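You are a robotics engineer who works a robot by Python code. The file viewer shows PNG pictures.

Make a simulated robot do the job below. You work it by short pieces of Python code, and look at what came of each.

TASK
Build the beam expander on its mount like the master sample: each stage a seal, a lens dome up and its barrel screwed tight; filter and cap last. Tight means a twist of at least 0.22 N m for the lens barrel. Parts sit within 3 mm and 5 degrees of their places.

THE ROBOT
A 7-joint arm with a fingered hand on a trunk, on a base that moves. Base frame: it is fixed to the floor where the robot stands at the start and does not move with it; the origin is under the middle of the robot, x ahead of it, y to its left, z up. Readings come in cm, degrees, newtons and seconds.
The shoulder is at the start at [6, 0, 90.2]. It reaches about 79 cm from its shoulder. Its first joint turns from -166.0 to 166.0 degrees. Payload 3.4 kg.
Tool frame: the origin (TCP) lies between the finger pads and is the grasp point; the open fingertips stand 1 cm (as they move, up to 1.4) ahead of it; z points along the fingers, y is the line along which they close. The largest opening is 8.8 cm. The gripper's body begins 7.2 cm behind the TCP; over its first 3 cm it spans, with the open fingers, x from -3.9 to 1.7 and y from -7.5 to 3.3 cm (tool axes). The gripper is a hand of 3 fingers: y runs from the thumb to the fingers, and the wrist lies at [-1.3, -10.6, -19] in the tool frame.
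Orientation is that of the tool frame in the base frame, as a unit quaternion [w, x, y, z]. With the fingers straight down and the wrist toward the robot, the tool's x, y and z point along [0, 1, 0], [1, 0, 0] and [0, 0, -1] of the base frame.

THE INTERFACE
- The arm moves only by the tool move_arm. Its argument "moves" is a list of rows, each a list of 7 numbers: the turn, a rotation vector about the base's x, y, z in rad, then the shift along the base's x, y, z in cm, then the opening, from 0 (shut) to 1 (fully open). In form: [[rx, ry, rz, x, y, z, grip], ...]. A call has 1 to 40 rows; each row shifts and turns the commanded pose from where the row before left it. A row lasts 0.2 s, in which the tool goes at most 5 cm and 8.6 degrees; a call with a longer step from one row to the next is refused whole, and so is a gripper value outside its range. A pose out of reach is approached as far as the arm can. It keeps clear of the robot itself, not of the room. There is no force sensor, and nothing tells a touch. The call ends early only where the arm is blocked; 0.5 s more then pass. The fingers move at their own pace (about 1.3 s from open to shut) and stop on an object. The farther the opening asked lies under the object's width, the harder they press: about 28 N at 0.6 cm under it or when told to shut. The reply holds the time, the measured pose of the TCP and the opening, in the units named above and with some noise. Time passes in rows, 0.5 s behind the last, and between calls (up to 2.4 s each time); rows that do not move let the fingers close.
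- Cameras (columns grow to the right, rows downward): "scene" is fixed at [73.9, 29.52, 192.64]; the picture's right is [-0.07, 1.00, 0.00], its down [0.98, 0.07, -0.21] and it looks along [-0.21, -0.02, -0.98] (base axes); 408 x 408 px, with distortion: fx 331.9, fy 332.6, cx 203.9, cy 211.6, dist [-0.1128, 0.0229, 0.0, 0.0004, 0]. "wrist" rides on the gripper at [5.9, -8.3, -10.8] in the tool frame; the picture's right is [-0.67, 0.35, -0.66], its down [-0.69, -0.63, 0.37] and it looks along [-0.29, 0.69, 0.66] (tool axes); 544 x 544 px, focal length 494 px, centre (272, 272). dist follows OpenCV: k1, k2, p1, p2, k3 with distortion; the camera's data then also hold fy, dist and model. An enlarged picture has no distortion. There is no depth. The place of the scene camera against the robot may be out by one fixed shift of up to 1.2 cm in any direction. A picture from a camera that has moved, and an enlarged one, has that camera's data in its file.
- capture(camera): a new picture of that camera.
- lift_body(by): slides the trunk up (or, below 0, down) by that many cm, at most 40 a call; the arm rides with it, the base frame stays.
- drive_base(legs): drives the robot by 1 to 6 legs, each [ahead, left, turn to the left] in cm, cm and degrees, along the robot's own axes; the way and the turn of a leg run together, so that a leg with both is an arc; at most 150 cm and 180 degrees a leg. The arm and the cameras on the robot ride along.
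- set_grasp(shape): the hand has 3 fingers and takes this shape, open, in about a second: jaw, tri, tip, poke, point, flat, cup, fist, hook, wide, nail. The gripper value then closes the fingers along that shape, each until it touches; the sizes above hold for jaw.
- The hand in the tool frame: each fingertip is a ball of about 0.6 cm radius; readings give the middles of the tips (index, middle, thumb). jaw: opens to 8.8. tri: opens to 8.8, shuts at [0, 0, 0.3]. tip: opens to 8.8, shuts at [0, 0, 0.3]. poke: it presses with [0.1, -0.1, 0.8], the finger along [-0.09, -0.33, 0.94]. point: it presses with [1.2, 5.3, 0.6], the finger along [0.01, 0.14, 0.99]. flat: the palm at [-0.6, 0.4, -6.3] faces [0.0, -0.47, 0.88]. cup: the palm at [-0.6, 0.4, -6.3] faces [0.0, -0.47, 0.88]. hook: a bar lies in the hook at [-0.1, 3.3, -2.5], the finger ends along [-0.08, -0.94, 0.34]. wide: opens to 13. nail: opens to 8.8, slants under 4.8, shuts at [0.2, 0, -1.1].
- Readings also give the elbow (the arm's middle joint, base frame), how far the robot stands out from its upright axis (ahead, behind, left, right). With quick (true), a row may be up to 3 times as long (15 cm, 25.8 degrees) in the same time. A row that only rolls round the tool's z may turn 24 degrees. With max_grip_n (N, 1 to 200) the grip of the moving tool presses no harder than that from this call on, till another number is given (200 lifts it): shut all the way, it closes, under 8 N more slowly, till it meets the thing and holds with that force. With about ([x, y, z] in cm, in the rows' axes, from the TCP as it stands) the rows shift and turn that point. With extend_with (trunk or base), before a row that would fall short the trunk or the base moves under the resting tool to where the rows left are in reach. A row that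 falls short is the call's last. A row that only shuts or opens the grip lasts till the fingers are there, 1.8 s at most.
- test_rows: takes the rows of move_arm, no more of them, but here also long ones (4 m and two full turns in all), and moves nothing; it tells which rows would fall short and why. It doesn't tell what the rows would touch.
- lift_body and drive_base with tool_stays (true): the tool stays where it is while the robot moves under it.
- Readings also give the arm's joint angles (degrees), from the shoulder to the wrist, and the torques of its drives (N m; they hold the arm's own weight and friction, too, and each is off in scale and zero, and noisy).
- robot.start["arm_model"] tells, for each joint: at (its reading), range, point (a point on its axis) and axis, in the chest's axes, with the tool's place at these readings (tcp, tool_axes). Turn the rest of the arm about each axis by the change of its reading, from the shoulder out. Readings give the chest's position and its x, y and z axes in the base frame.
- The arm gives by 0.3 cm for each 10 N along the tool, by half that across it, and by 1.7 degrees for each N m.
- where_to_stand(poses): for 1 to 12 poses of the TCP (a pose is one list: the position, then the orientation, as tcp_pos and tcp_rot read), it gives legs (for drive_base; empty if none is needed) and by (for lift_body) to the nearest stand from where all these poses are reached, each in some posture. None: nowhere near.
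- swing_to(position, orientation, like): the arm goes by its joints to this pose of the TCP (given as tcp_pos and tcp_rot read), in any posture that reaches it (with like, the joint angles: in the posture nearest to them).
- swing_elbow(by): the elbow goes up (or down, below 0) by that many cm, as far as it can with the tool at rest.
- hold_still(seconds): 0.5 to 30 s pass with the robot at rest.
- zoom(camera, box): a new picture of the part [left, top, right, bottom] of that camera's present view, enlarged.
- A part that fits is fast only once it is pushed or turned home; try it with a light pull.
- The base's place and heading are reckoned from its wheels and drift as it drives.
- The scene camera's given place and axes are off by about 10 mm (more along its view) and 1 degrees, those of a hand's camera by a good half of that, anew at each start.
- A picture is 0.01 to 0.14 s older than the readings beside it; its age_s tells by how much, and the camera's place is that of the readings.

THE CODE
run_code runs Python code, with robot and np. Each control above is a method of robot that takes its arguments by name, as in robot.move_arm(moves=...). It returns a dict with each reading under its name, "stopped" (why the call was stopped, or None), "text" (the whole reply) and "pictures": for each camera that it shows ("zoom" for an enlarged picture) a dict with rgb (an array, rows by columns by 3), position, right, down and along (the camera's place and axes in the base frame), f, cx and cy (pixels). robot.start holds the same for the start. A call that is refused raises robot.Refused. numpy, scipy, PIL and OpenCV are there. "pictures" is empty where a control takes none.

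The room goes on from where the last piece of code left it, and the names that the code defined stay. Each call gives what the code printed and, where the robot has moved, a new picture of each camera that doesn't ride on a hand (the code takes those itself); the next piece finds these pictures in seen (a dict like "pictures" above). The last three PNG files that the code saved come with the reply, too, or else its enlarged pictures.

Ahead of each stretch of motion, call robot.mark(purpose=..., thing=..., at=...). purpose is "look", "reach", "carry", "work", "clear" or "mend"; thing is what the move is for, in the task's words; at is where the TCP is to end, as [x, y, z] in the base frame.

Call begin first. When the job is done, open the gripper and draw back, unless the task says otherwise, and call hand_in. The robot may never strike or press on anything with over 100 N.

Request:
begin()

```text
The code runs in /workdir/runs/start0.
time: 0.0
tcp_pos: [37.67, -18.59, 106.44]
tcp_rot: [0.0, 0.707, 0.707, 0.0]
gripper_width: 8.75
shape: jaw
fingertips: [[0.44, 4.92, 0.19], [-0.91, 4.96, 0.26], [0.02, -5.01, 0.06]]
joint angles: [31.8, -9.6, -9.6, 89.0, 23.1, 72.6, -43.1]
joint torques: [0.38, -4.23, -0.11, -4.85, 0.25, -0.21, -0.04]
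elbow: [4.93, 0.18, 116.45]
trunk travel left (down, up): [-37.5, 21.5]
robot x, y, heading: [0.33, -0.31, 0.1]
stands out: [44.1, 24.5, 23.9, 24.8]
chest position: [-0.06, -0.02, 90.1]
chest axes: [[1.0, 0.0, 0.0006], [0.0, 1.0, -0.0003], [-0.0006, 0.0003, 1.0]]
at 0 s; pictures: scene
```

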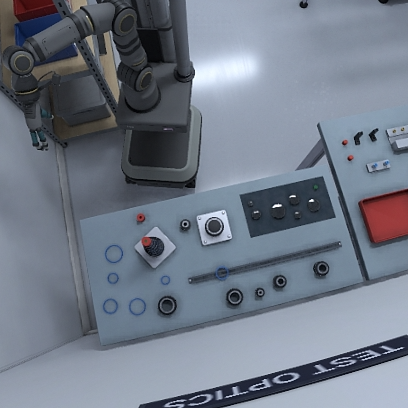

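```python
print(robot.start.keys())
for k,v in robot.start.items():
    if k!='pictures': print(k, v)
for k,p in robot.start['pictures'].items():
    print(k, {a:(b if a!='rgb' else b.shape) for a,b in p.items()})
from PIL import Image
def save(p,name): Image.fromarray(np.asarray(p['rgb']).astype(np.uint8)).save(name)
z=robot.zoom(camera='scene',box=[80,160,370,350]);p=z['pictures']['zoom'];print({a:(b if a!='rgb' else b.shape) for a,b in p.items()})
save(p,'a.png')
z=robot.zoom(camera='scene',box=[90,200,200,330]);save(z['pictures']['zoom'],'b.png')
z=robot.zoom(camera='scene',box=[225,165,345,285]);save(z['pictures']['zoom'],'c.png')
```

```text
dict_keys(['stopped', 'text', 'time', 'tcp_pos', 'tcp_rot', 'gripper_width', 'shape', 'fingertips', 'joint angles', 'joint torques', 'elbow', 'trunk travel left (down, up)', 'robot x, y, heading', 'stands out', 'chest position', 'chest axes', 'pictures', 'arm_model'])
stopped None
text time: 0.0
tcp_pos: [37.67, -18.59, 106.44]
tcp_rot: [0.0, 0.707, 0.707, 0.0]
gripper_width: 8.75
shape: jaw
fingertips: [[0.44, 4.92, 0.19], [-0.91, 4.96, 0.26], [0.02, -5.01, 0.06]]
joint angles: [31.8, -9.6, -9.6, 89.0, 23.1, 72.6, -43.1]
joint torques: [0.38, -4.23, -0.11, -4.85, 0.25, -0.21, -0.04]
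elbow: [4.93, 0.18, 116.45]
trunk travel left (down, up): [-37.5, 21.5]
robot x, y, heading: [0.33, -0.31, 0.1]
stands out: [44.1, 24.5, 23.9, 24.8]
chest position: [-0.06, -0.02, 90.1]
chest axes: [[1.0, 0.0, 0.0006], [0.0, 1.0, -0.0003], [-0.0006, 0.0003, 1.0]]
time 0.0
tcp_pos [37.67, -18.59, 106.44]
tcp_rot [0.0, 0.707, 0.707, 0.0]
gripper_width 8.75
shape jaw
fingertips [[0.44, 4.92, 0.19], [-0.91, 4.96, 0.26], [0.02, -5.01, 0.06]]
joint angles [31.8, -9.6, -9.6, 89.0, 23.1, 72.6, -43.1]
joint torques [0.38, -4.23, -0.11, -4.85, 0.25, -0.21, -0.04]
elbow [4.93, 0.18, 116.45]
trunk travel left (down, up) [-37.5, 21.5]
robot x, y, heading [0.33, -0.31, 0.1]
stands out [44.1, 24.5, 23.9, 24.8]
chest position [-0.06, -0.02, 90.1]
chest axes [[1.0, 0.0, 0.0006], [0.0, 1.0, -0.0003], [-0.0006, 0.0003, 1.0]]
arm_model {'at': [31.78, -9.58, -9.57, 89.01, 23.08, 72.63, -43.07], 'range': [[-164.0, 164.0], [-84.0, 118.0], [-147.0, 147.0], [2.0, 147.0], [-164.0, 164.0], [-115.0, 115.0], [-172.0, 172.0]], 'point': [[6.05, -0.02, -15.32], [6.06, -0.03, 0.03], [4.96, 0.65, 7.74], [4.92, 0.01, 26.27], [11.72, -6.13, 31.43], [27.28, -19.9, 35.24], [31.48, -19.9, 29.65]], 'axis': [[-0.0006, 0.0003, -1.0], [0.5266, 0.8501, -0.0001], [-0.1408, 0.0873, 0.9862], [0.6587, 0.7519, 0.0275], [0.7366, -0.6518, 0.1805], [0.5457, 0.7304, 0.4108], [0.6012, 0.0002, -0.7991]], 'slides': [False, False, False, False, False, False, False], 'tcp': [37.85, -18.63, 16.25], 'tool_axes': [[0.0001, 1.0, 0.0003], [1.0, -0.0001, -0.0008], [-0.0008, 0.0003, -1.0]]}
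scene {'position': array([ 73.9 ,  29.52, 192.64]), 'right': array([-0.0744,  0.9972,  0.    ]), 'down': array([ 0.9752,  0.0728, -0.2089]), 'along': array([-0.2084, -0.0156, -0.9779]), 'f': 331.9, 'cx': 203.9, 'cy': 211.6, 'fy': 332.6, 'dist': array([-0.1128,  0.0229,  0.    ,  0.0004,  0.    ]), 'model': 'radial', 'age_s': 0.046, 'rgb': (408, 408, 3)}
wrist {'position': array([ 29.27, -12.55, 117.29]), 'right': array([ 0.3495, -0.6691,  0.6558]), 'down': array([-0.6287, -0.6865, -0.3653]), 'along': array([ 0.6947, -0.2847, -0.6606]), 'f': 494.2, 'cx': 272.0, 'cy': 272.0, 'age_s': 0.056, 'rgb': (544, 544, 3)}
{'position': array([ 73.9 ,  29.52, 192.64]), 'right': array([-0.0744,  0.9972,  0.    ]), 'down': array([ 0.9752,  0.0728, -0.2089]), 'along': array([-0.2084, -0.0156, -0.9779]), 'f': 447.2, 'cx': 173.1, 'cy': 142.1, 'age_s': 0.046, 'rgb': (408, 408, 3)}
at 0 s; pictures: a.png, b.png, c.png
```

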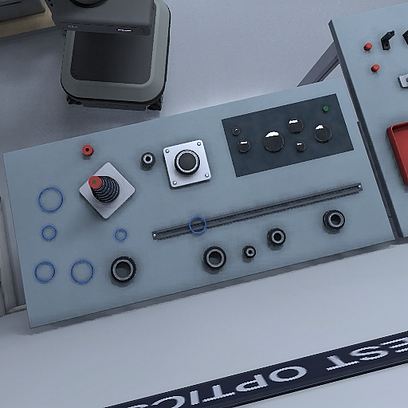

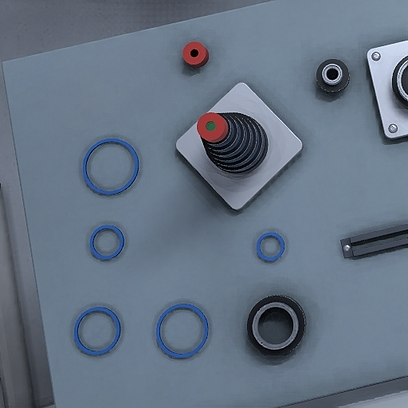

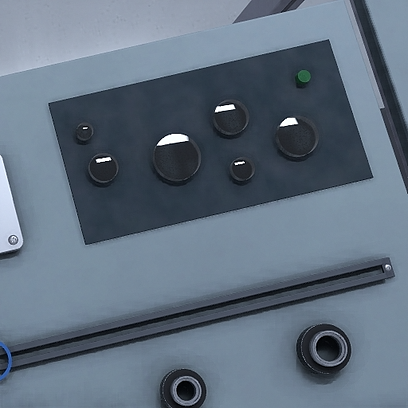

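```python
def zoom(box,name,cam='scene',scale=2):
    z=robot.zoom(camera=cam,box=box);p=z['pictures']['zoom']
    im=Image.fromarray(np.asarray(p['rgb']).astype(np.uint8))
    if scale!=1: im=im.resize((im.width*scale,im.height*scale),Image.BICUBIC)
    im.save(name);return p
za=zoom([120,205,188,273],'a.png')
zb=zoom([172,195,240,263],'b.png')
zc=zoom([208,250,294,336],'c.png')
```

```text
at 0 s; pictures: a.png, b.png, c.png
```

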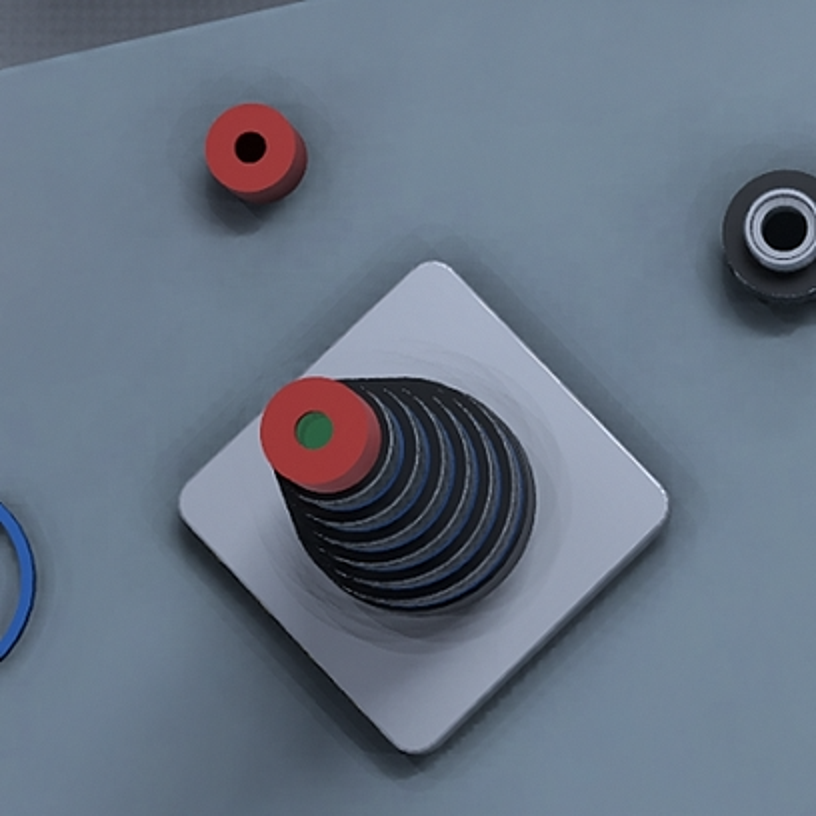

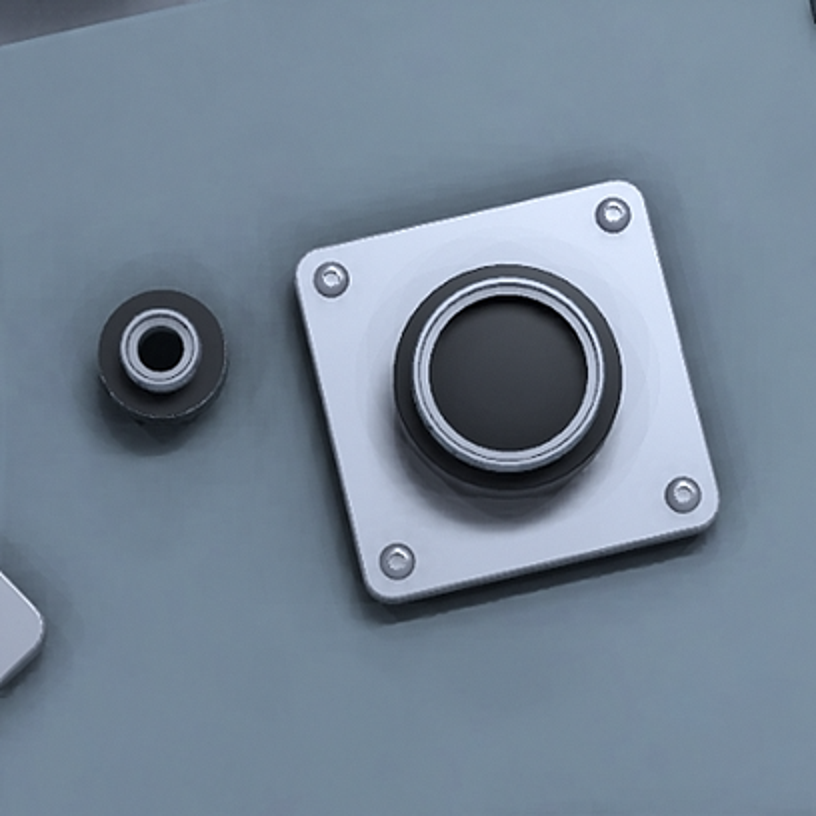

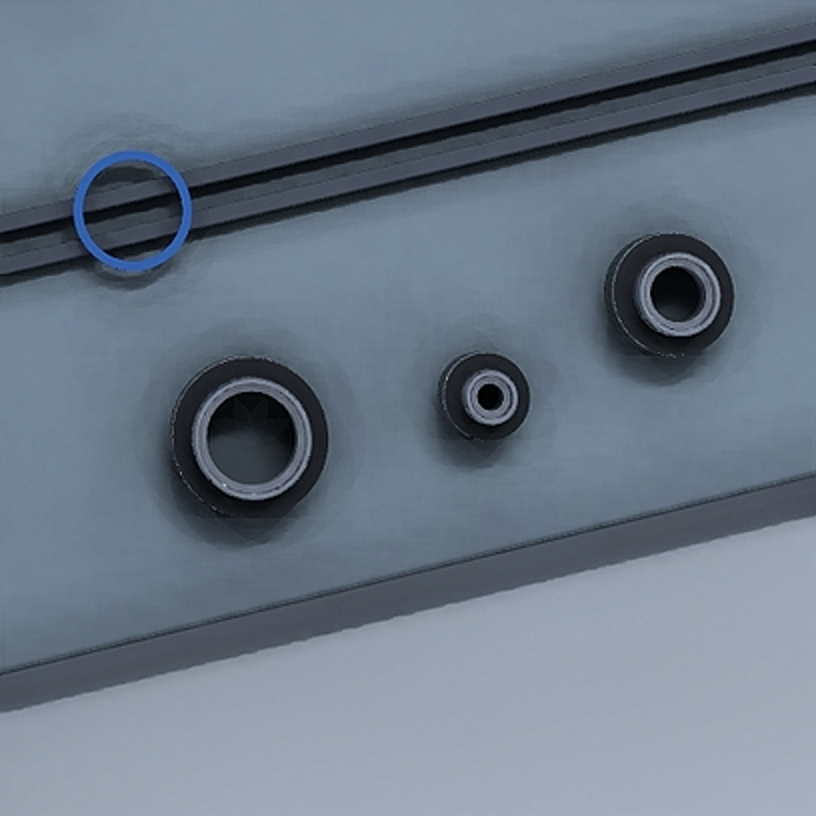

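```python
w=robot.capture(camera='wrist');p=w['pictures']['wrist'];save(p,'a.png')
zb=zoom([0,0,204,204],'b.png')
zc=zoom([240,170,340,270],'c.png')
print(w['text'])
```

```text
taken
at 0 s; pictures: a.png, b.png, c.png
```

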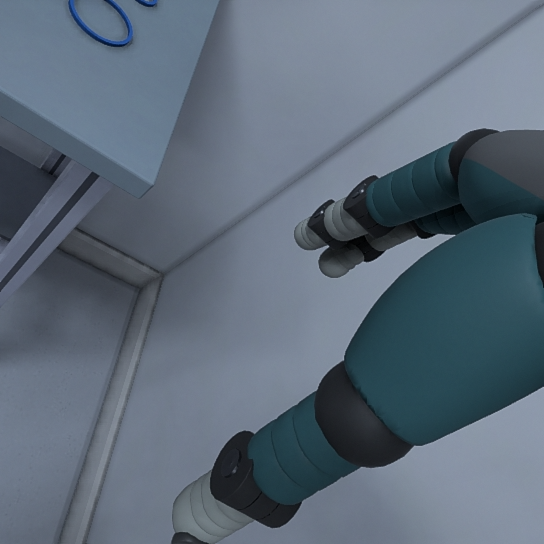

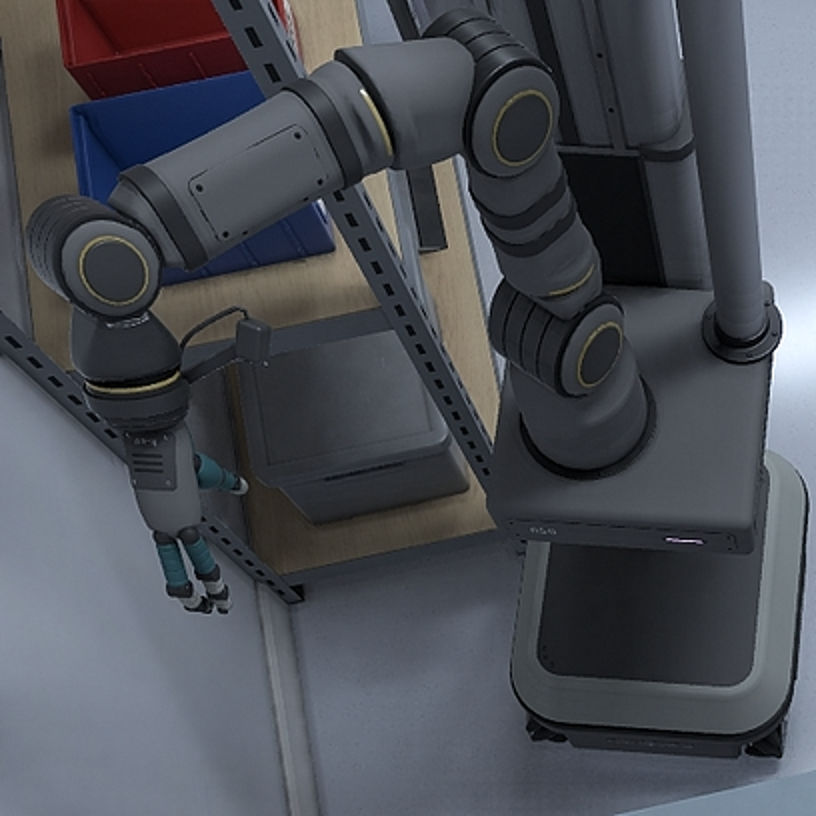

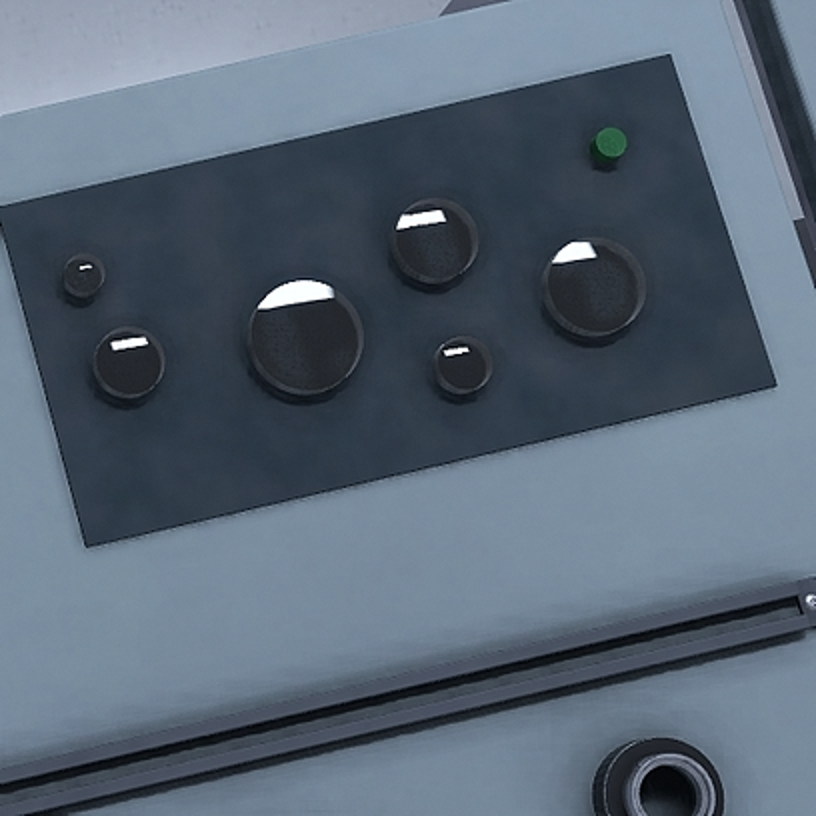

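```python
import cv2
from scipy.spatial.transform import Rotation as Rot
from scipy.optimize import least_squares
np.set_printoptions(precision=3,suppress=True,linewidth=150)
def ray(p,u,v):
    u=np.asarray(u,float);v=np.asarray(v,float)
    if 'dist' in p and p.get('dist') is not None:
        K=np.array([[p['f'],0,p['cx']],[0,p.get('fy',p['f']),p['cy']],[0,0,1]])
        q=cv2.undistortPoints(np.stack([u.ravel(),v.ravel()],1).reshape(-1,1,2),K,np.array(p['dist'])).reshape(-1,2)
        x=q[:,0].reshape(u.shape);y=q[:,1].reshape(u.shape)
    else:
        x=(u-p['cx'])/p['f'];y=(v-p['cy'])/p['f']
    d=x[...,None]*np.array(p['right'])+y[...,None]*np.array(p['down'])+np.array(p['along'])
    return d/np.linalg.norm(d,axis=-1,keepdims=True)
def onz(p,u,v,z):
    d=ray(p,u,v);o=np.array(p['position'])
    return o+d*((z-o[2])/d[...,2])[...,None]
def proj(p,X):
    X=np.asarray(X,float)-np.array(p['position'])
    x=X@np.array(p['right']);y=X@np.array(p['down']);z=X@np.array(p['along'])
    x=x/z;y=y/z
    if 'dist' in p and p.get('dist') is not None:
        k1,k2,p1,p2,k3=p['dist'];r2=x*x+y*y;g=1+k1*r2+k2*r2*r2
        x,y=x*g+2*p1*x*y+p2*(r2+2*x*x),y*g+p1*(r2+2*y*y)+2*p2*x*y
    return np.stack([p['f']*x+p['cx'],p.get('fy',p['f'])*y+p['cy']],-1)
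def tri(obs):
    A=np.zeros((3,3));b=np.zeros(3)
    for p,u,v in obs:
        d=ray(p,u,v);M=np.eye(3)-np.outer(d,d);A+=M;b+=M@np.array(p['position'])
    X=np.linalg.solve(A,b)
    return X,[np.linalg.norm(np.cross(X-np.array(p['position']),ray(p,u,v))) for p,u,v in obs]
W0=w['pictures']['wrist']
zs=zoom([70,205,138,273],'a.png')
zw=zoom([30,0,230,200],'b.png',cam='wrist')
print({a:b for a,b in zw.items() if a!='rgb'})
print({a:b for a,b in zs.items() if a!='rgb'})
```

```text
{'position': array([ 29.27, -12.55, 117.29]), 'right': array([ 0.349, -0.669,  0.656]), 'down': array([-0.629, -0.686, -0.365]), 'along': array([ 0.695, -0.285, -0.661]), 'f': 1344.2, 'cx': 658.2, 'cy': 739.8, 'age_s': 0.056}
{'position': array([ 73.9 ,  29.52, 192.64]), 'right': array([-0.074,  0.997,  0.   ]), 'down': array([ 0.975,  0.073, -0.209]), 'along': array([-0.208, -0.016, -0.978]), 'f': 1911.5, 'cx': 789.2, 'cy': 42.8, 'age_s': 0.046}
at 0 s; pictures: a.png, b.png
```

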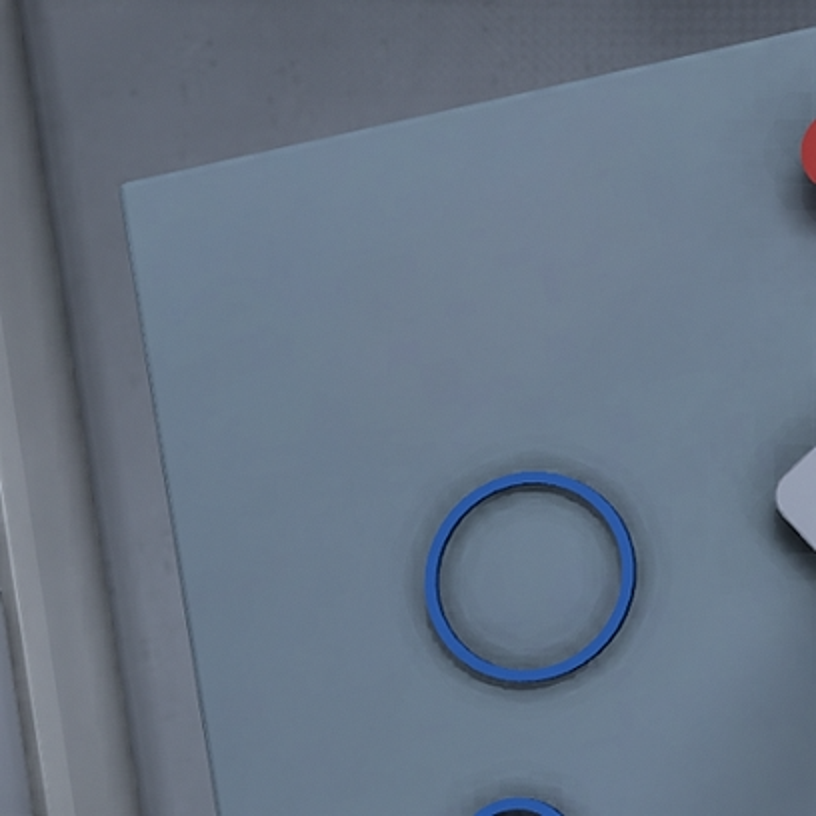

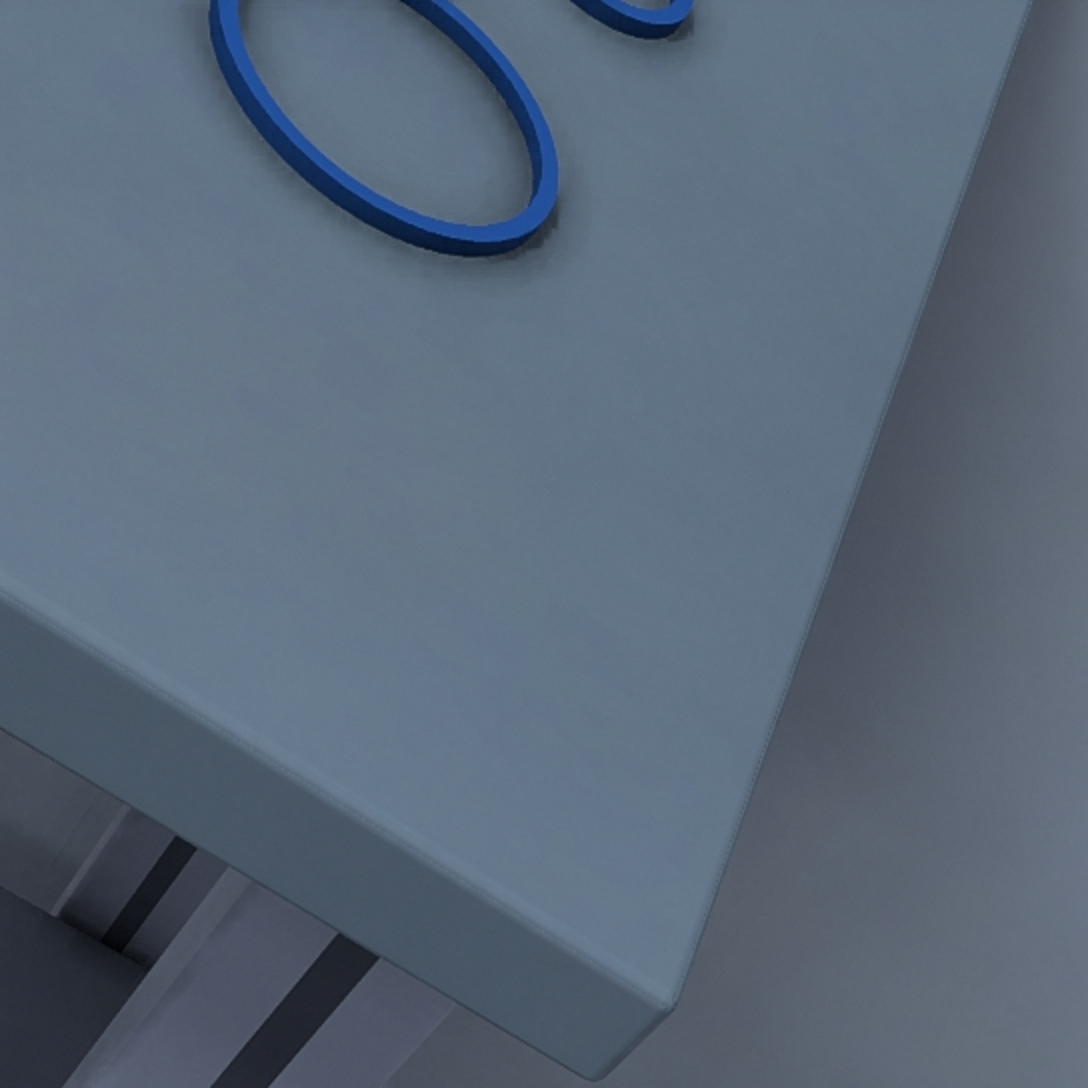

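```python
print(tri([(zs,122/2,185/2),(zw,675/2,1003/2)]))
print(tri([(zs,530/2,577/2),(zw,388/2,92/2)]))
S0=robot.start['pictures']['scene']
for zt in (84,85,86,88):
    print(zt, onz(zs,122/2,185/2,zt), onz(zw,675/2,1003/2,zt), onz(zs,530/2,577/2,zt), onz(zw,388/2,92/2,zt))
```

```text
(array([ 57.454, -12.558,  87.867]), [np.float64(0.13763463323898817), np.float64(0.1376346332389794)])
(array([67.373,  0.248, 87.642]), [np.float64(0.045374967863680234), np.float64(0.04537496786368111)])
84 [ 56.808 -13.965  84.   ] [ 61.253 -12.699  84.   ] [67.126 -0.724 84.   ] [72.091  1.78  84.   ]
85 [ 56.966 -13.565  85.   ] [ 60.293 -12.694  85.   ] [67.189 -0.446 85.   ] [70.804  1.35  85.   ]
86 [ 57.123 -13.165  86.   ] [ 59.332 -12.69   86.   ] [67.251 -0.167 86.   ] [69.518  0.92  86.   ]
88 [ 57.438 -12.364  88.   ] [ 57.41  -12.681  88.   ] [67.376  0.39  88.   ] [66.945  0.059 88.   ]
at 0 s; pictures: none, as the robot has not moved
```

```python
ZT=87.6
pix={'seal1':(114.5,253.5),'seal5':(113.5,278),'seal3':(110.5,306),'seal2':(137.5,306.5),'seal6':(165.5,280.5),'seal4':(222,272),
'barA':(167.5,305),'barB':(234.5,296.5),'barC':(259.5,292.5),'barD':(279.5,281.5),'barE':(321,268),'barF':(185,224.5),'mount':(214.5,226.5),'cap':(141,218),'sample':(155,247),
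'lensa':(250.5,203.8),'lensb':(256,215),'lensc':(277.5,211.5),'lensd':(293.5,199.8),'lense':(297,215),'lensf':(313,205.5),'filter':(314.7,188)}
Z={}
for k,(u,v) in pix.items():
    print(k,onz(S0,u,v,ZT))
    h=34
    Z[k]=robot.zoom(camera='scene',box=[int(u-h),int(v-h),int(u+h),int(v+h)])['pictures']['zoom']
def tile(keys,name,half=80,scale=3,ncol=3):
    ims=[]
    for k in keys:
        a=np.asarray(Z[k]['rgb']).astype(np.uint8);c=proj(Z[k],onz(S0,*pix[k],ZT)).astype(int)
        im=a[c[1]-half:c[1]+half,c[0]-half:c[0]+half]
        ims.append(cv2.resize(im,None,fx=scale,fy=scale,interpolation=cv2.INTER_CUBIC))
    while len(ims)%ncol: ims.append(ims[0]*0)
    Image.fromarray(np.vstack([np.hstack(ims[i:i+ncol]) for i in range(0,len(ims),ncol)])).save(name)
tile(['barA','barB','barE','barD','barF','barC'],'a.png',half=75)
tile(['lensc','lensf','lensd','lensb','lense','lensa'],'b.png',half=55,scale=4)
tile(['seal1','seal2','seal3','seal4','seal5','seal6'],'c.png',half=75)
for c in [(80,219),(101,345),(323,165),(362,281)]: print(onz(S0,*c,ZT))
```

```text
seal1 [67.204  0.476 87.6  ]
seal5 [74.869  1.088 87.6  ]
seal3 [83.498  1.146 87.6  ]
seal2 [82.89   9.602 87.6  ]
seal6 [74.27  17.533 87.6  ]
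seal4 [70.316 34.923 87.6  ]
barA [81.654 18.837 87.6  ]
barB [77.533 39.275 87.6  ]
barC [75.793 46.965 87.6  ]
barD [72.013 53.093 87.6  ]
barE [66.973 66.278 87.6  ]
barF [56.182 22.106 87.6  ]
mount [56.124 31.597 87.6  ]
cap [55.138  7.698 87.6  ]
sample [64.112 13.208 87.6  ]
lensa [47.798 42.798 87.6  ]
lensb [51.38  44.749 87.6  ]
lensc [49.7   51.722 87.6  ]
lensd [45.375 56.925 87.6  ]
lense [50.386 58.167 87.6  ]
lensf [46.805 63.465 87.6  ]
filter [40.774 64.032 87.6  ]
[ 56.998 -12.424  87.6  ]
[95.449 -0.499 87.6  ]
[32.415 66.943 87.6  ]
[70.293 79.811 87.6  ]
at 0 s; pictures: a.png, b.png, c.png
```

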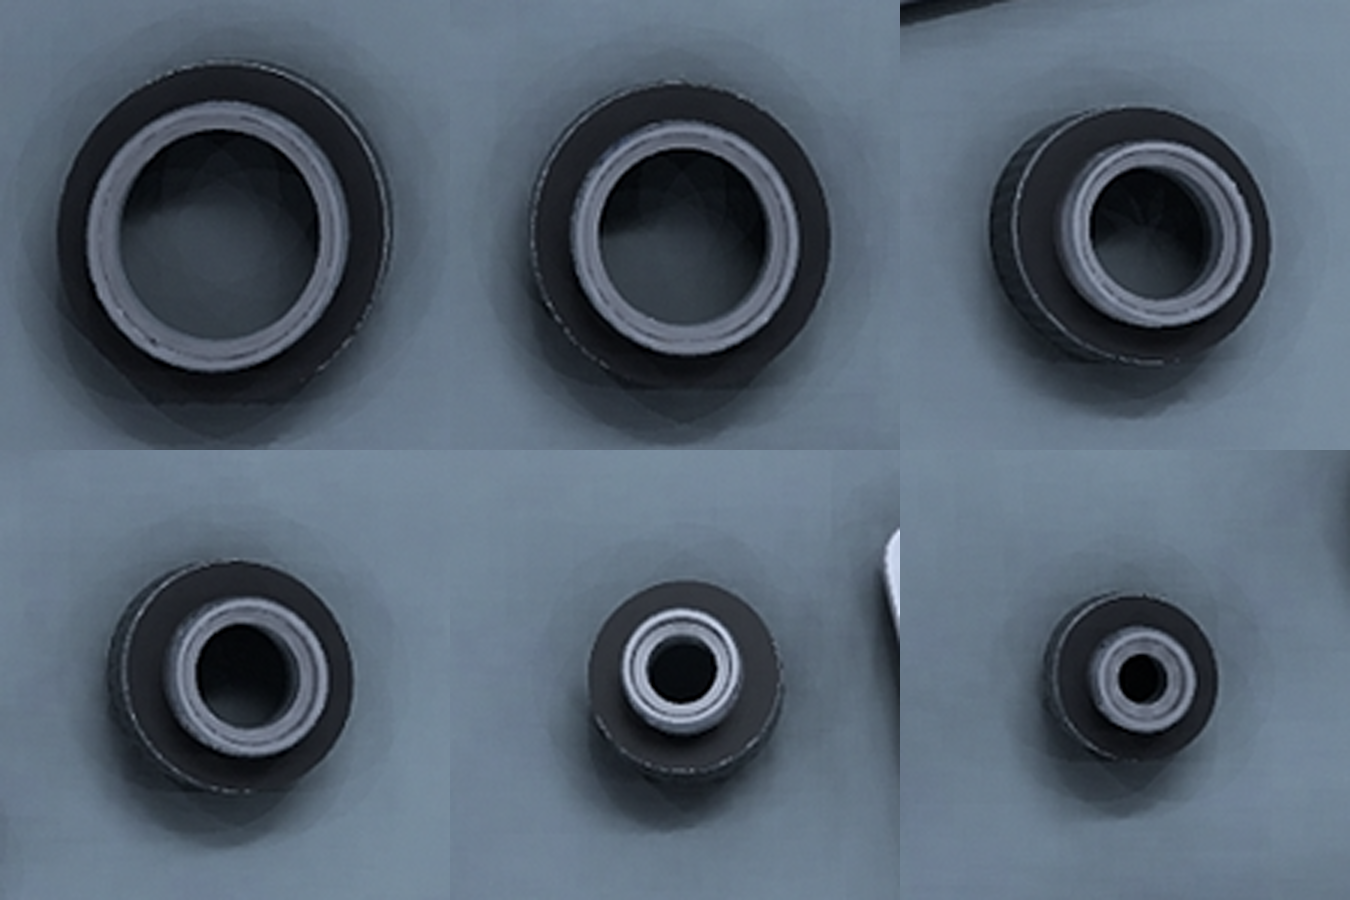

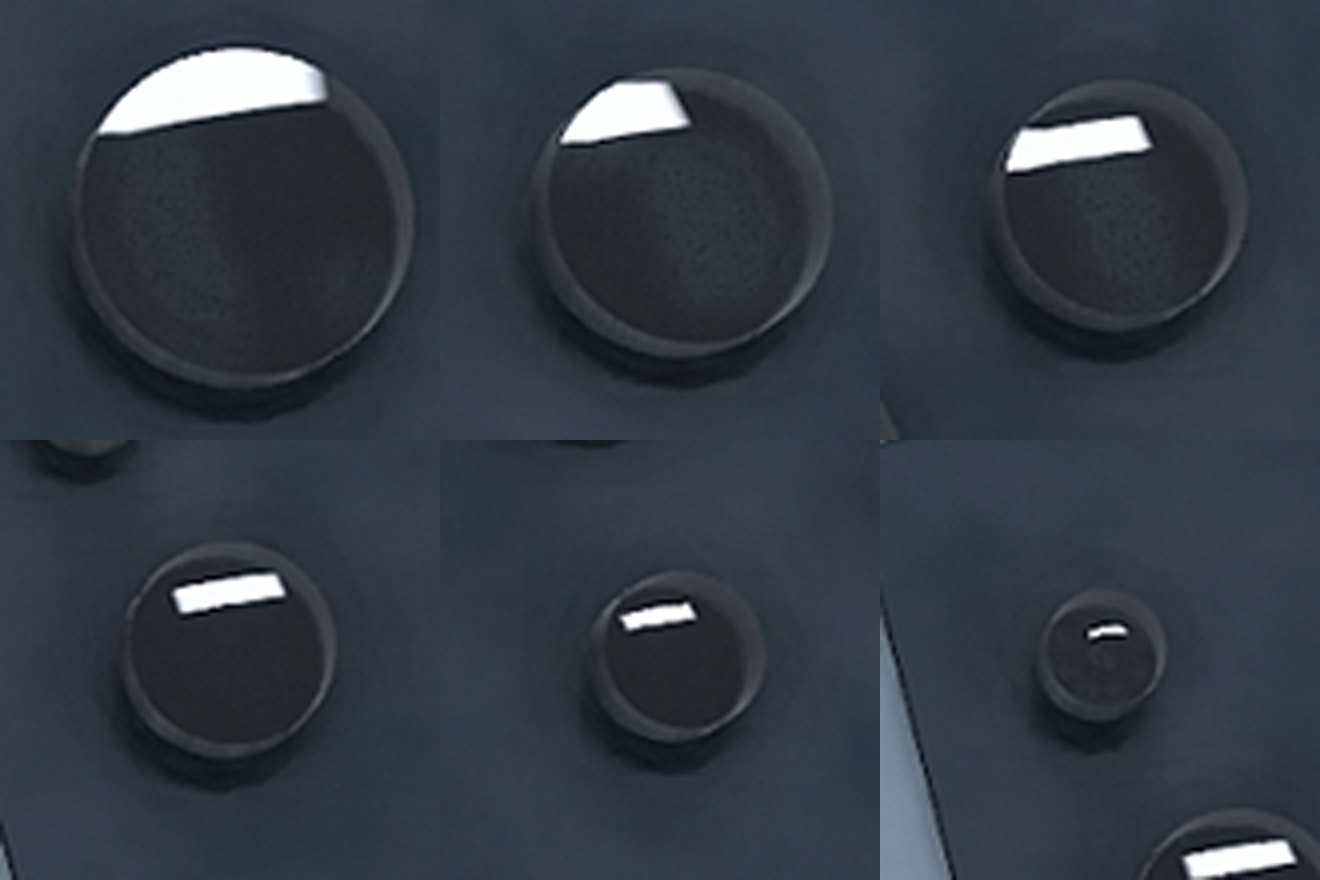

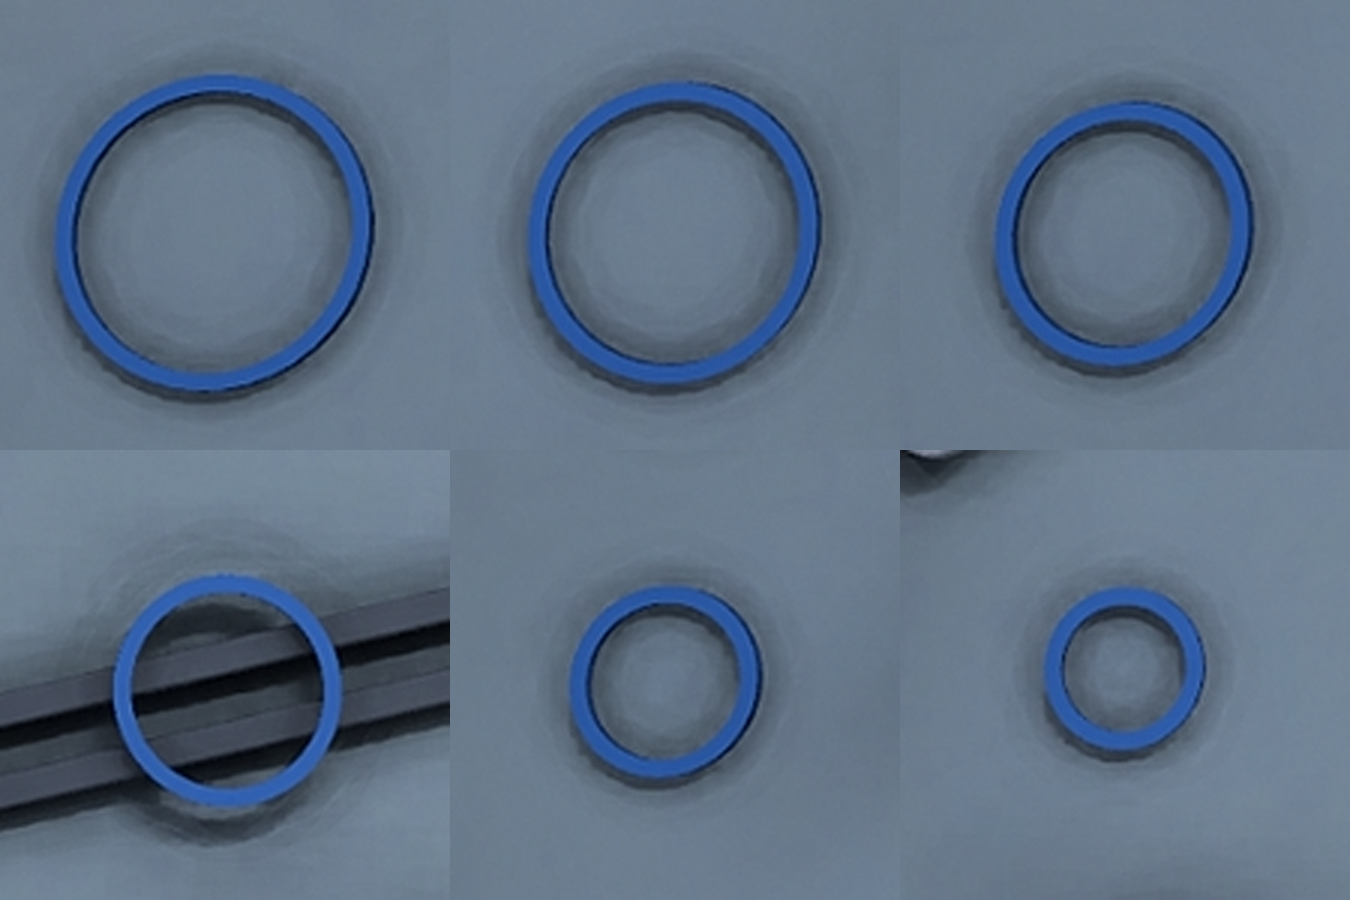

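```python
from scipy.ndimage import map_coordinates, gaussian_filter
def chan(p,mode):
    a=np.asarray(p['rgb']).astype(float)
    if mode=='gray': return a.mean(2)
    if mode=='blue': return a[...,2]-a[...,0]
    if mode=='red': return a[...,0]-a[...,2]
    if mode=='green': return a[...,1]-(a[...,0]+a[...,2])/2
def edgepts(p,c,r,z,mode='gray',sign=0,w=0.25,n=120,ang=None,sig=0.7):
    g=gaussian_filter(chan(p,mode),sig)
    th=np.linspace(0,2*np.pi,n,endpoint=False) if ang is None else np.radians(np.linspace(ang[0],ang[1],n))
    rr=np.linspace(r-w,r+w,81)
    X=np.stack([c[0]+np.outer(np.cos(th),rr),c[1]+np.outer(np.sin(th),rr),np.full((n,81),z)],-1)
    uv=proj(p,X)
    I=map_coordinates(g,[uv[...,1]-0.5,uv[...,0]-0.5],order=3,mode='nearest')
    d=np.gradient(I,axis=1)
    d=np.abs(d) if sign==0 else d*sign
    j=d.argmax(1);ok=(j>0)&(j<80)
    H,Wd=g.shape
    U=uv[np.arange(n),j]
    ok&=(U[:,0]>2)&(U[:,0]<Wd-2)&(U[:,1]>2)&(U[:,1]<H-2)
    return X[np.arange(n),j][ok],U[ok],d[np.arange(n),j][ok]
def cfit(P,c,r,fs=0.02):
    f=lambda q:np.hypot(P[:,0]-q[0],P[:,1]-q[1])-q[2]
    s=least_squares(f,[c[0],c[1],r],loss='cauchy',f_scale=fs)
    return s.x,np.median(np.abs(f(s.x)))
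def circ(p,c,r,z,mode='gray',sign=0,w=0.3,it=3,**k):
    for i in range(it):
        P,U,d=edgepts(p,c,r,z,mode,sign,w,**k)
        q,e=cfit(P,c,r);c=q[:2];r=q[2];w=max(w*0.6,0.1)
    return q,e
SC={}
for k,r in zip(['seal1','seal2','seal3','seal4','seal5','seal6'],[2.87,2.6,2.35,2.05,1.72,1.45]):
    z=ZT+0.3+(0.8 if k=='seal4' else 0)
    c=onz(S0,*pix[k],z)
    q,e=circ(Z[k],c,r,z,'blue',-1,0.5)
    q2,e2=circ(Z[k],q[:2],q[2]-0.3,z,'blue',1,0.2)
    SC[k]=q;print(k,q,'D',2*q[2],'Din',2*q2[2],e,e2)
for k,r in zip(['lensc','lensf','lensd','lensb','lense','lensa'],[2.25,2,1.7,1.4,1.15,0.85]):
    z=ZT+0.5;c=onz(S0,*pix[k],z)
    q,e=circ(Z[k],c,r,z,'blue',1,0.45);SC[k]=q;print(k,q,'D',2*q[2],e)
for k,r,rn in zip(['mount','barA','barB','barE','barD','barF','barC'],[3,2.9,2.6,2.3,2.05,1.75,1.5],[2.5,2.25,2.0,1.65,1.4,1.1,0.9]):
    z=ZT+2;c=onz(S0,*pix[k],z)
    q,e=circ(Z[k],c,r,z,'gray',1,0.45);SC[k]=q
    z=ZT+3
    c=onz(S0,*pix[k],z)
    q2,e2=circ(Z[k],c,rn,z,'gray',-1,0.45)
    q3,e3=circ(Z[k],q2,q2[2]-0.45,z,'gray',1,0.25)
    print(k,q,'D',2*q[2],'neck',q2,2*q2[2],'hole',q3,2*q3[2])
b=onz(za,424/2,508/2,ZT+0.5);print(b)
for h in (12,14,15,16,17,18,19,20): print(h,onz(za,314/2,431/2,ZT+h))
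```

```text
seal1 [67.356  0.354  2.848] D 5.695571760685491 Din 5.065740043463622 0.004120225952263912 0.005042532813660516
seal2 [82.942  9.583  2.56 ] D 5.119467115215026 Din 4.488719127342648 0.004338375613699874 0.0050258370011575515
seal3 [83.582  1.151  2.27 ] D 4.539949510759969 Din 3.8995706031352393 0.004769690760953127 0.007314392678952508
seal4 [70.611 34.922  1.981] D 3.961441980714527 Din 3.3440913615565253 0.004368726681720947 0.002528324233488921
seal5 [74.966  0.97   1.693] D 3.3865682502420165 Din 2.7504802820960683 0.004435412455800702 0.004978103732201866
seal6 [74.148 17.495  1.398] D 2.796979166632328 Din 2.1786168602866343 0.0009594475319435469 0.002564325956189606
lensc [49.653 51.933  2.281] D 4.562114841028339 0.010914371285861924
lensf [47.038 63.523  2.16 ] D 4.3190395029147 0.07428998725074476
lensd [45.807 56.869  1.743] D 3.485717222556787 0.03917798755684776
lensb [51.84  44.616  1.456] D 2.9127984535614284 0.048005019034463525
lense [50.916 58.059  1.153] D 2.3066192267313577 0.034817506367744055
lensa [47.701 42.769  0.827] D 1.6539764486170316 0.012206951356595108
mount [56.468 31.518  3.017] D 6.034474082768149 neck [56.483 31.51   2.478] 4.955304882389929 hole [56.535 31.505  2.079] 4.158239078590718
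barA [81.63  18.97   2.822] D 5.644008385181745 neck [81.586 19.032  2.219] 4.43899557011416 hole [81.574 19.057  1.733] 3.46545334369032
barB [77.632 39.185  2.537] D 5.073701324036332 neck [77.634 39.149  1.908] 3.815835289993635 hole [77.614 39.119  1.471] 2.9413921200332678
barE [67.204 65.887  2.271] D 4.541866403840619 neck [67.217 65.862  1.595] 3.1891446199446576 hole [67.23  65.75   1.195] 2.3899507750025566
barD [72.014 52.874  1.969] D 3.9385179552867333 neck [72.027 52.853  1.31 ] 2.6193905153022725 hole [72.027 52.774  0.904] 1.8084975372792034
barF [56.483 22.375  1.673] D 3.3461667403494264 neck [56.515 22.38   1.008] 2.015586895222647 hole [56.566 22.402  0.615] 1.2294408209613599
barC [75.752 46.851  1.386] D 2.772305948948415 neck [75.765 46.831  0.83 ] 1.659770775261284 hole [75.748 46.771  0.422] 0.8442596235769417
[64.363 13.339 88.1  ]
12 [63.788 12.32  99.6  ]
14 [ 64.005  12.69  101.6  ]
15 [ 64.114  12.874 102.6  ]
16 [ 64.222  13.059 103.6  ]
17 [ 64.331  13.244 104.6  ]
18 [ 64.44   13.429 105.6  ]
19 [ 64.548  13.614 106.6  ]
20 [ 64.657  13.799 107.6  ]
at 0 s; pictures: none, as the robot has not moved
```

```python
AM=robot.start['arm_model']
AT=np.array(AM['at']);RG=np.array(AM['range']);PT=np.array(AM['point']);AX=np.array(AM['axis']);AX/=np.linalg.norm(AX,axis=1,keepdims=True)
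T0=np.array(AM['tcp']);R0=np.array(AM['tool_axes']).T
def fk(q,full=False):
    R=np.eye(3);t=np.zeros(3);pts=[];axs=[]
    for i in range(7):
        pts.append(R@PT[i]+t);axs.append(R@AX[i])
        Ri=Rot.from_rotvec(AX[i]*np.radians(q[i]-AT[i])).as_matrix()
        t=t+R@(PT[i]-Ri@PT[i]);R=R@Ri
    if full: return R@T0+t,R@R0,np.array(pts),np.array(axs)
    return R@T0+t,R@R0
RD=np.array([[0,1,0],[1,0,0],[0,0,-1.]])
def Ryaw(y): return Rot.from_euler('z',y,degrees=True).as_matrix()@RD
def ik(p,R,q0,it=60,mid=0.02):
    q=np.array(q0,float)
    for k in range(it):
        t,Rr,pts,axs=fk(q,True)
        e=np.r_[p-t,20*Rot.from_matrix(R@Rr.T).as_rotvec()]
        J=np.vstack([np.cross(axs,t-pts).T,20*axs.T])
        Jp=J.T@np.linalg.inv(J@J.T+1.0*np.eye(6))
        n=(q-RG.mean(1))/(RG[:,1]-RG[:,0])*2
        g=-n**5*mid*5
        dq=Jp@e+(np.eye(7)-Jp@J)@g*(1 if k<it-10 else 0)
        dq*=min(1,0.3/(np.abs(dq).max()+1e-9))
        q=np.clip(q+np.degrees(dq),RG[:,0],RG[:,1])
    t,Rr=fk(q)
    return q,np.linalg.norm(p-t)+20*np.linalg.norm(Rot.from_matrix(R@Rr.T).as_rotvec())
print('platform',onz(S0,125,127,72),onz(S0,188,132,72),'base',onz(S0,125,180,20),onz(S0,195,186,20))
for sh in (100,106,111):
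  for d in (34,38,42):
    for zt in (90,104):
        p=np.array([6+d,0,zt-sh]);q0,e=ik(p,Ryaw(0),[0,0,0,90,0,60,0],150)
        out=[]
        for sg in (1,-1):
            q=q0.copy();y=0
            while abs(y)<260:
                q1,e=ik(p,Ryaw(y+sg*10),q,25)
                if e>0.1:break
                q=q1;y+=sg*10
            out.append((y,q.round(0)))
        print(sh,d,zt,q0.round(0),out)
```

```text
platform [16.191 -6.362 72.   ] [16.7   18.951 72.   ] base [ 22.727 -17.604  20.   ] [23.368 20.909 20.   ]
100 34 90 [ -1. -14.  -4. 143.   4.  13.  -6.] [(210, array([  42.,   51.,   73.,   95.,  -44.,  110., -169.])), (-210, array([136., -57., 103.,  92.,  50., 114., 170.]))]
100 34 104 [  1. -25.  -2. 125.   1.  43.  -3.] [(140, array([   5.,   20.,   -4.,   77.,   22.,  114., -145.])), (-140, array([  3.,  17.,  17.,  82., -22., 115., 151.]))]
100 38 90 [ -1.  -5.  -3. 134.   6.  13.  -8.] [(210, array([  34.,   57.,   70.,   82.,  -48.,  115., -172.])), (-200, array([-35.,  55., -64.,  76.,  43., 114., 171.]))]
100 38 104 [  1. -16.  -2. 118.   2.  41.  -3.] [(130, array([  15.,   28.,   10.,   66.,   22.,  113., -132.])), (-130, array([-11.,  23.,   1.,  72., -24., 113., 138.]))]
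100 42 90 [  1.   4.  -1. 125.   6.  14.  -7.] [(170, array([  25.,   58.,   52.,   58.,  -25.,  113., -151.])), (-170, array([-29.,  58., -53.,  60.,  27., 113., 153.]))]
100 42 104 [  1.  -7.  -1. 109.   2.  41.  -3.] [(120, array([  20.,   37.,   19.,   53.,   21.,  111., -118.])), (-120, array([-20.,  30., -12.,  62., -24., 110., 124.]))]
106 34 90 [-38.  -3. -41. 146.  -9.  -1.   5.] [(220, array([-138.,  -61., -106.,  100.,  -57.,  107., -170.])), (-260, array([ 77.,  82.,  90., 110., 133., -74., 107.]))]
106 34 104 [  1. -22.  -2. 134.   2.  31.  -4.] [(190, array([  37.,   35.,   59.,   83.,  -22.,  115., -166.])), (-180, array([-31.,  29., -41.,  82.,  12., 112., 169.]))]
106 38 90 [ 20.   6.  18. 137.   9.   0. -12.] [(210, array([  33.,   62.,   65.,   84.,  -52.,  108., -171.])), (-200, array([-35.,  63., -64.,  79.,  49., 109., 168.]))]
106 38 104 [  1. -13.  -2. 126.   2.  30.  -4.] [(160, array([  26.,   38.,   38.,   68.,   -4.,  113., -148.])), (-160, array([-27.,  35., -33.,  71.,   3., 113., 154.]))]
106 42 90 [  7.  12.   5. 128.   9.   3. -11.] [(200, array([  25.,   65.,   58.,   66.,  -48.,  111., -171.])), (-190, array([-27.,  67., -57.,  61.,  45., 112., 167.]))]
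106 42 104 [  1.  -4.  -1. 118.   2.  30.  -4.] [(140, array([  23.,   45.,   32.,   55.,    4.,  112., -133.])), (-140, array([-25.,  40., -29.,  61.,  -6., 110., 137.]))]
111 34 90 [ -1.  10.  -4. 147. -10. -14.   8.] [(260, array([ -81.,   83.,  -83.,  116., -130.,  -68., -104.])), (-260, array([ 76.,  84.,  83., 110., 129., -69., 104.]))]
111 34 104 [ -0. -18.  -3. 140.   2.  20.  -5.] [(210, array([  42.,   48.,   75.,   92.,  -42.,  114., -170.])), (-200, array([-43.,  46., -68.,  88.,  37., 112., 169.]))]
111 38 90 [ 10.  16.   8. 138.   0. -10.  -4.] [(210, array([  32.,   67.,   62.,   85.,  -55.,  103., -170.])), (-260, array([ 68.,  85.,  83.,  99., 130., -72., 102.]))]
111 38 104 [ -0.  -8.  -2. 132.   3.  20.  -5.] [(190, array([  32.,   50.,   61.,   74.,  -32.,  114., -162.])), (-180, array([-34.,  47., -54.,  73.,  26., 112., 160.]))]
111 42 90 [  9.  22.   7. 128.   6.  -7.  -9.] [(200, array([  24.,   71.,   57.,   66.,  -51.,  107., -170.])), (-190, array([-27.,  72., -56.,  62.,  48., 107., 166.]))]
111 42 104 [  1.   0.  -2. 123.   4.  20.  -6.] [(160, array([  24.,   54.,   46.,   56.,  -15.,  113., -145.])), (-160, array([-29.,  52., -46.,  59.,  16., 113., 147.]))]
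at 0 s; pictures: none, as the robot has not moved
```

```python
HD=17.2
u_=np.array([np.cos(np.radians(HD)),np.sin(np.radians(HD))])
tgt=np.array([56.5,31.5])-42.0*u_
th=np.radians(HD);V=np.array([[np.sin(th)/th,-(1-np.cos(th))/th],[(1-np.cos(th))/th,np.sin(th)/th]])
leg=np.linalg.solve(V,tgt);print(tgt,leg)
robot.mark(purpose='reach',thing='largest seal',at=[67.4,0.4,88.6])
r=robot.lift_body(by=14);print(r['text'])
r=robot.drive_base(legs=[[float(leg[0]),float(leg[1]),HD]]);print(r['text'])
print(r['pictures'].keys())
w=robot.capture(camera='wrist');W1=w['pictures']['wrist'];save(W1,'a.png')
for i in range(4):
    w=robot.capture(camera='wrist');p=w['pictures']['wrist'];print(w.keys(),p['position'],p['right'],p['along'])
```

```text
[16.378 19.08 ] [19.119 16.478]
time: 2.1
tcp_pos: [37.64, -18.52, 120.32]
tcp_rot: [0.001, 0.707, 0.707, 0.001]
gripper_width: 8.76
shape: jaw
fingertips: [[0.44, 4.92, 0.19], [-0.91, 4.96, 0.26], [0.02, -5.01, 0.06]]
joint angles: [31.4, -9.6, -10.0, 89.2, 23.0, 72.5, -43.1]
joint torques: [0.31, -4.2, -0.01, -4.44, 0.23, -0.26, -0.01]
elbow: [4.84, -0.19, 130.49]
trunk travel left (down, up): [-51.5, 7.5]
robot x, y, heading: [0.33, -0.31, 0.1]
stands out: [44.1, 24.5, 23.9, 24.8]
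chest position: [0.0, 0.16, 104.1]
chest axes: [[1.0, 0.0, 0.0007], [0.0, 1.0, -0.0003], [-0.0007, 0.0003, 1.0]]
time: 4.2
tcp_pos: [58.24, 12.44, 120.35]
tcp_rot: [0.001, 0.596, 0.803, 0.0]
gripper_width: 8.76
shape: jaw
fingertips: [[0.44, 4.92, 0.19], [-0.91, 4.96, 0.26], [0.02, -5.01, 0.06]]
joint angles: [31.4, -9.6, -10.0, 88.9, 23.0, 72.6, -43.0]
joint torques: [0.41, -4.17, 0.01, -4.69, 0.23, -0.17, 0.02]
elbow: [21.13, 20.78, 130.52]
trunk travel left (down, up): [-51.5, 7.5]
robot x, y, heading: [16.86, 19.19, 16.7]
stands out: [44.1, 26.2, 26.3, 27.8]
chest position: [16.63, 19.25, 104.08]
chest axes: [[0.9573, 0.2891, 0.0005], [-0.2891, 0.9573, -0.0004], [-0.0006, 0.0003, 1.0]]
dict_keys([])
dict_keys(['stopped', 'text', 'taken', 'pictures']) [ 48.43  15.58 131.29] [ 0.527 -0.54   0.657] [ 0.748 -0.073 -0.66 ]
dict_keys(['stopped', 'text', 'taken', 'pictures']) [ 48.43  15.58 131.29] [ 0.527 -0.54   0.657] [ 0.748 -0.073 -0.66 ]
dict_keys(['stopped', 'text', 'taken', 'pictures']) [ 48.43  15.58 131.29] [ 0.527 -0.54   0.657] [ 0.748 -0.073 -0.66 ]
dict_keys(['stopped', 'text', 'taken', 'pictures']) [ 48.43  15.58 131.29] [ 0.527 -0.54   0.657] [ 0.748 -0.073 -0.66 ]
at 4 s; pictures: scene, a.png
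```

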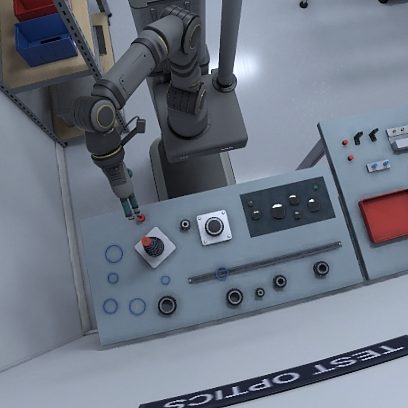

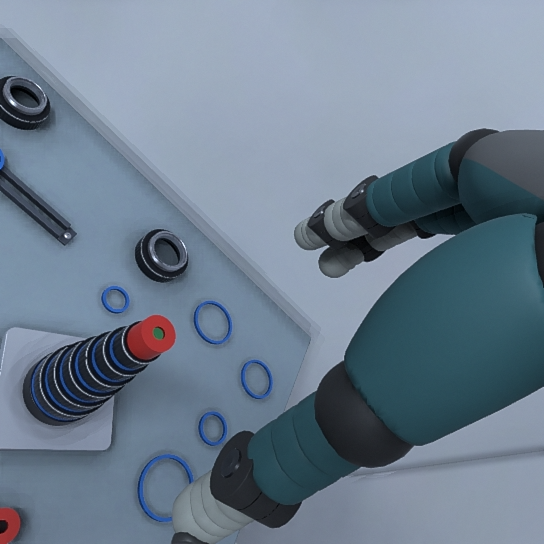

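```python
z1=zoom([10,285,190,465],'a.png',cam='wrist')
z2=zoom([115,210,207,302],'b.png',cam='wrist')
z3=zoom([280,170,400,290],'c.png',cam='wrist',scale=1)
z4=robot.zoom(camera='wrist',box=[90,270,290,470])['pictures']['zoom']
z5=robot.zoom(camera='wrist',box=[0,55,92,147])['pictures']['zoom']
z6=robot.zoom(camera='wrist',box=[120,440,220,540])['pictures']['zoom']
```

```text
at 4 s; pictures: a.png, b.png, c.png
```

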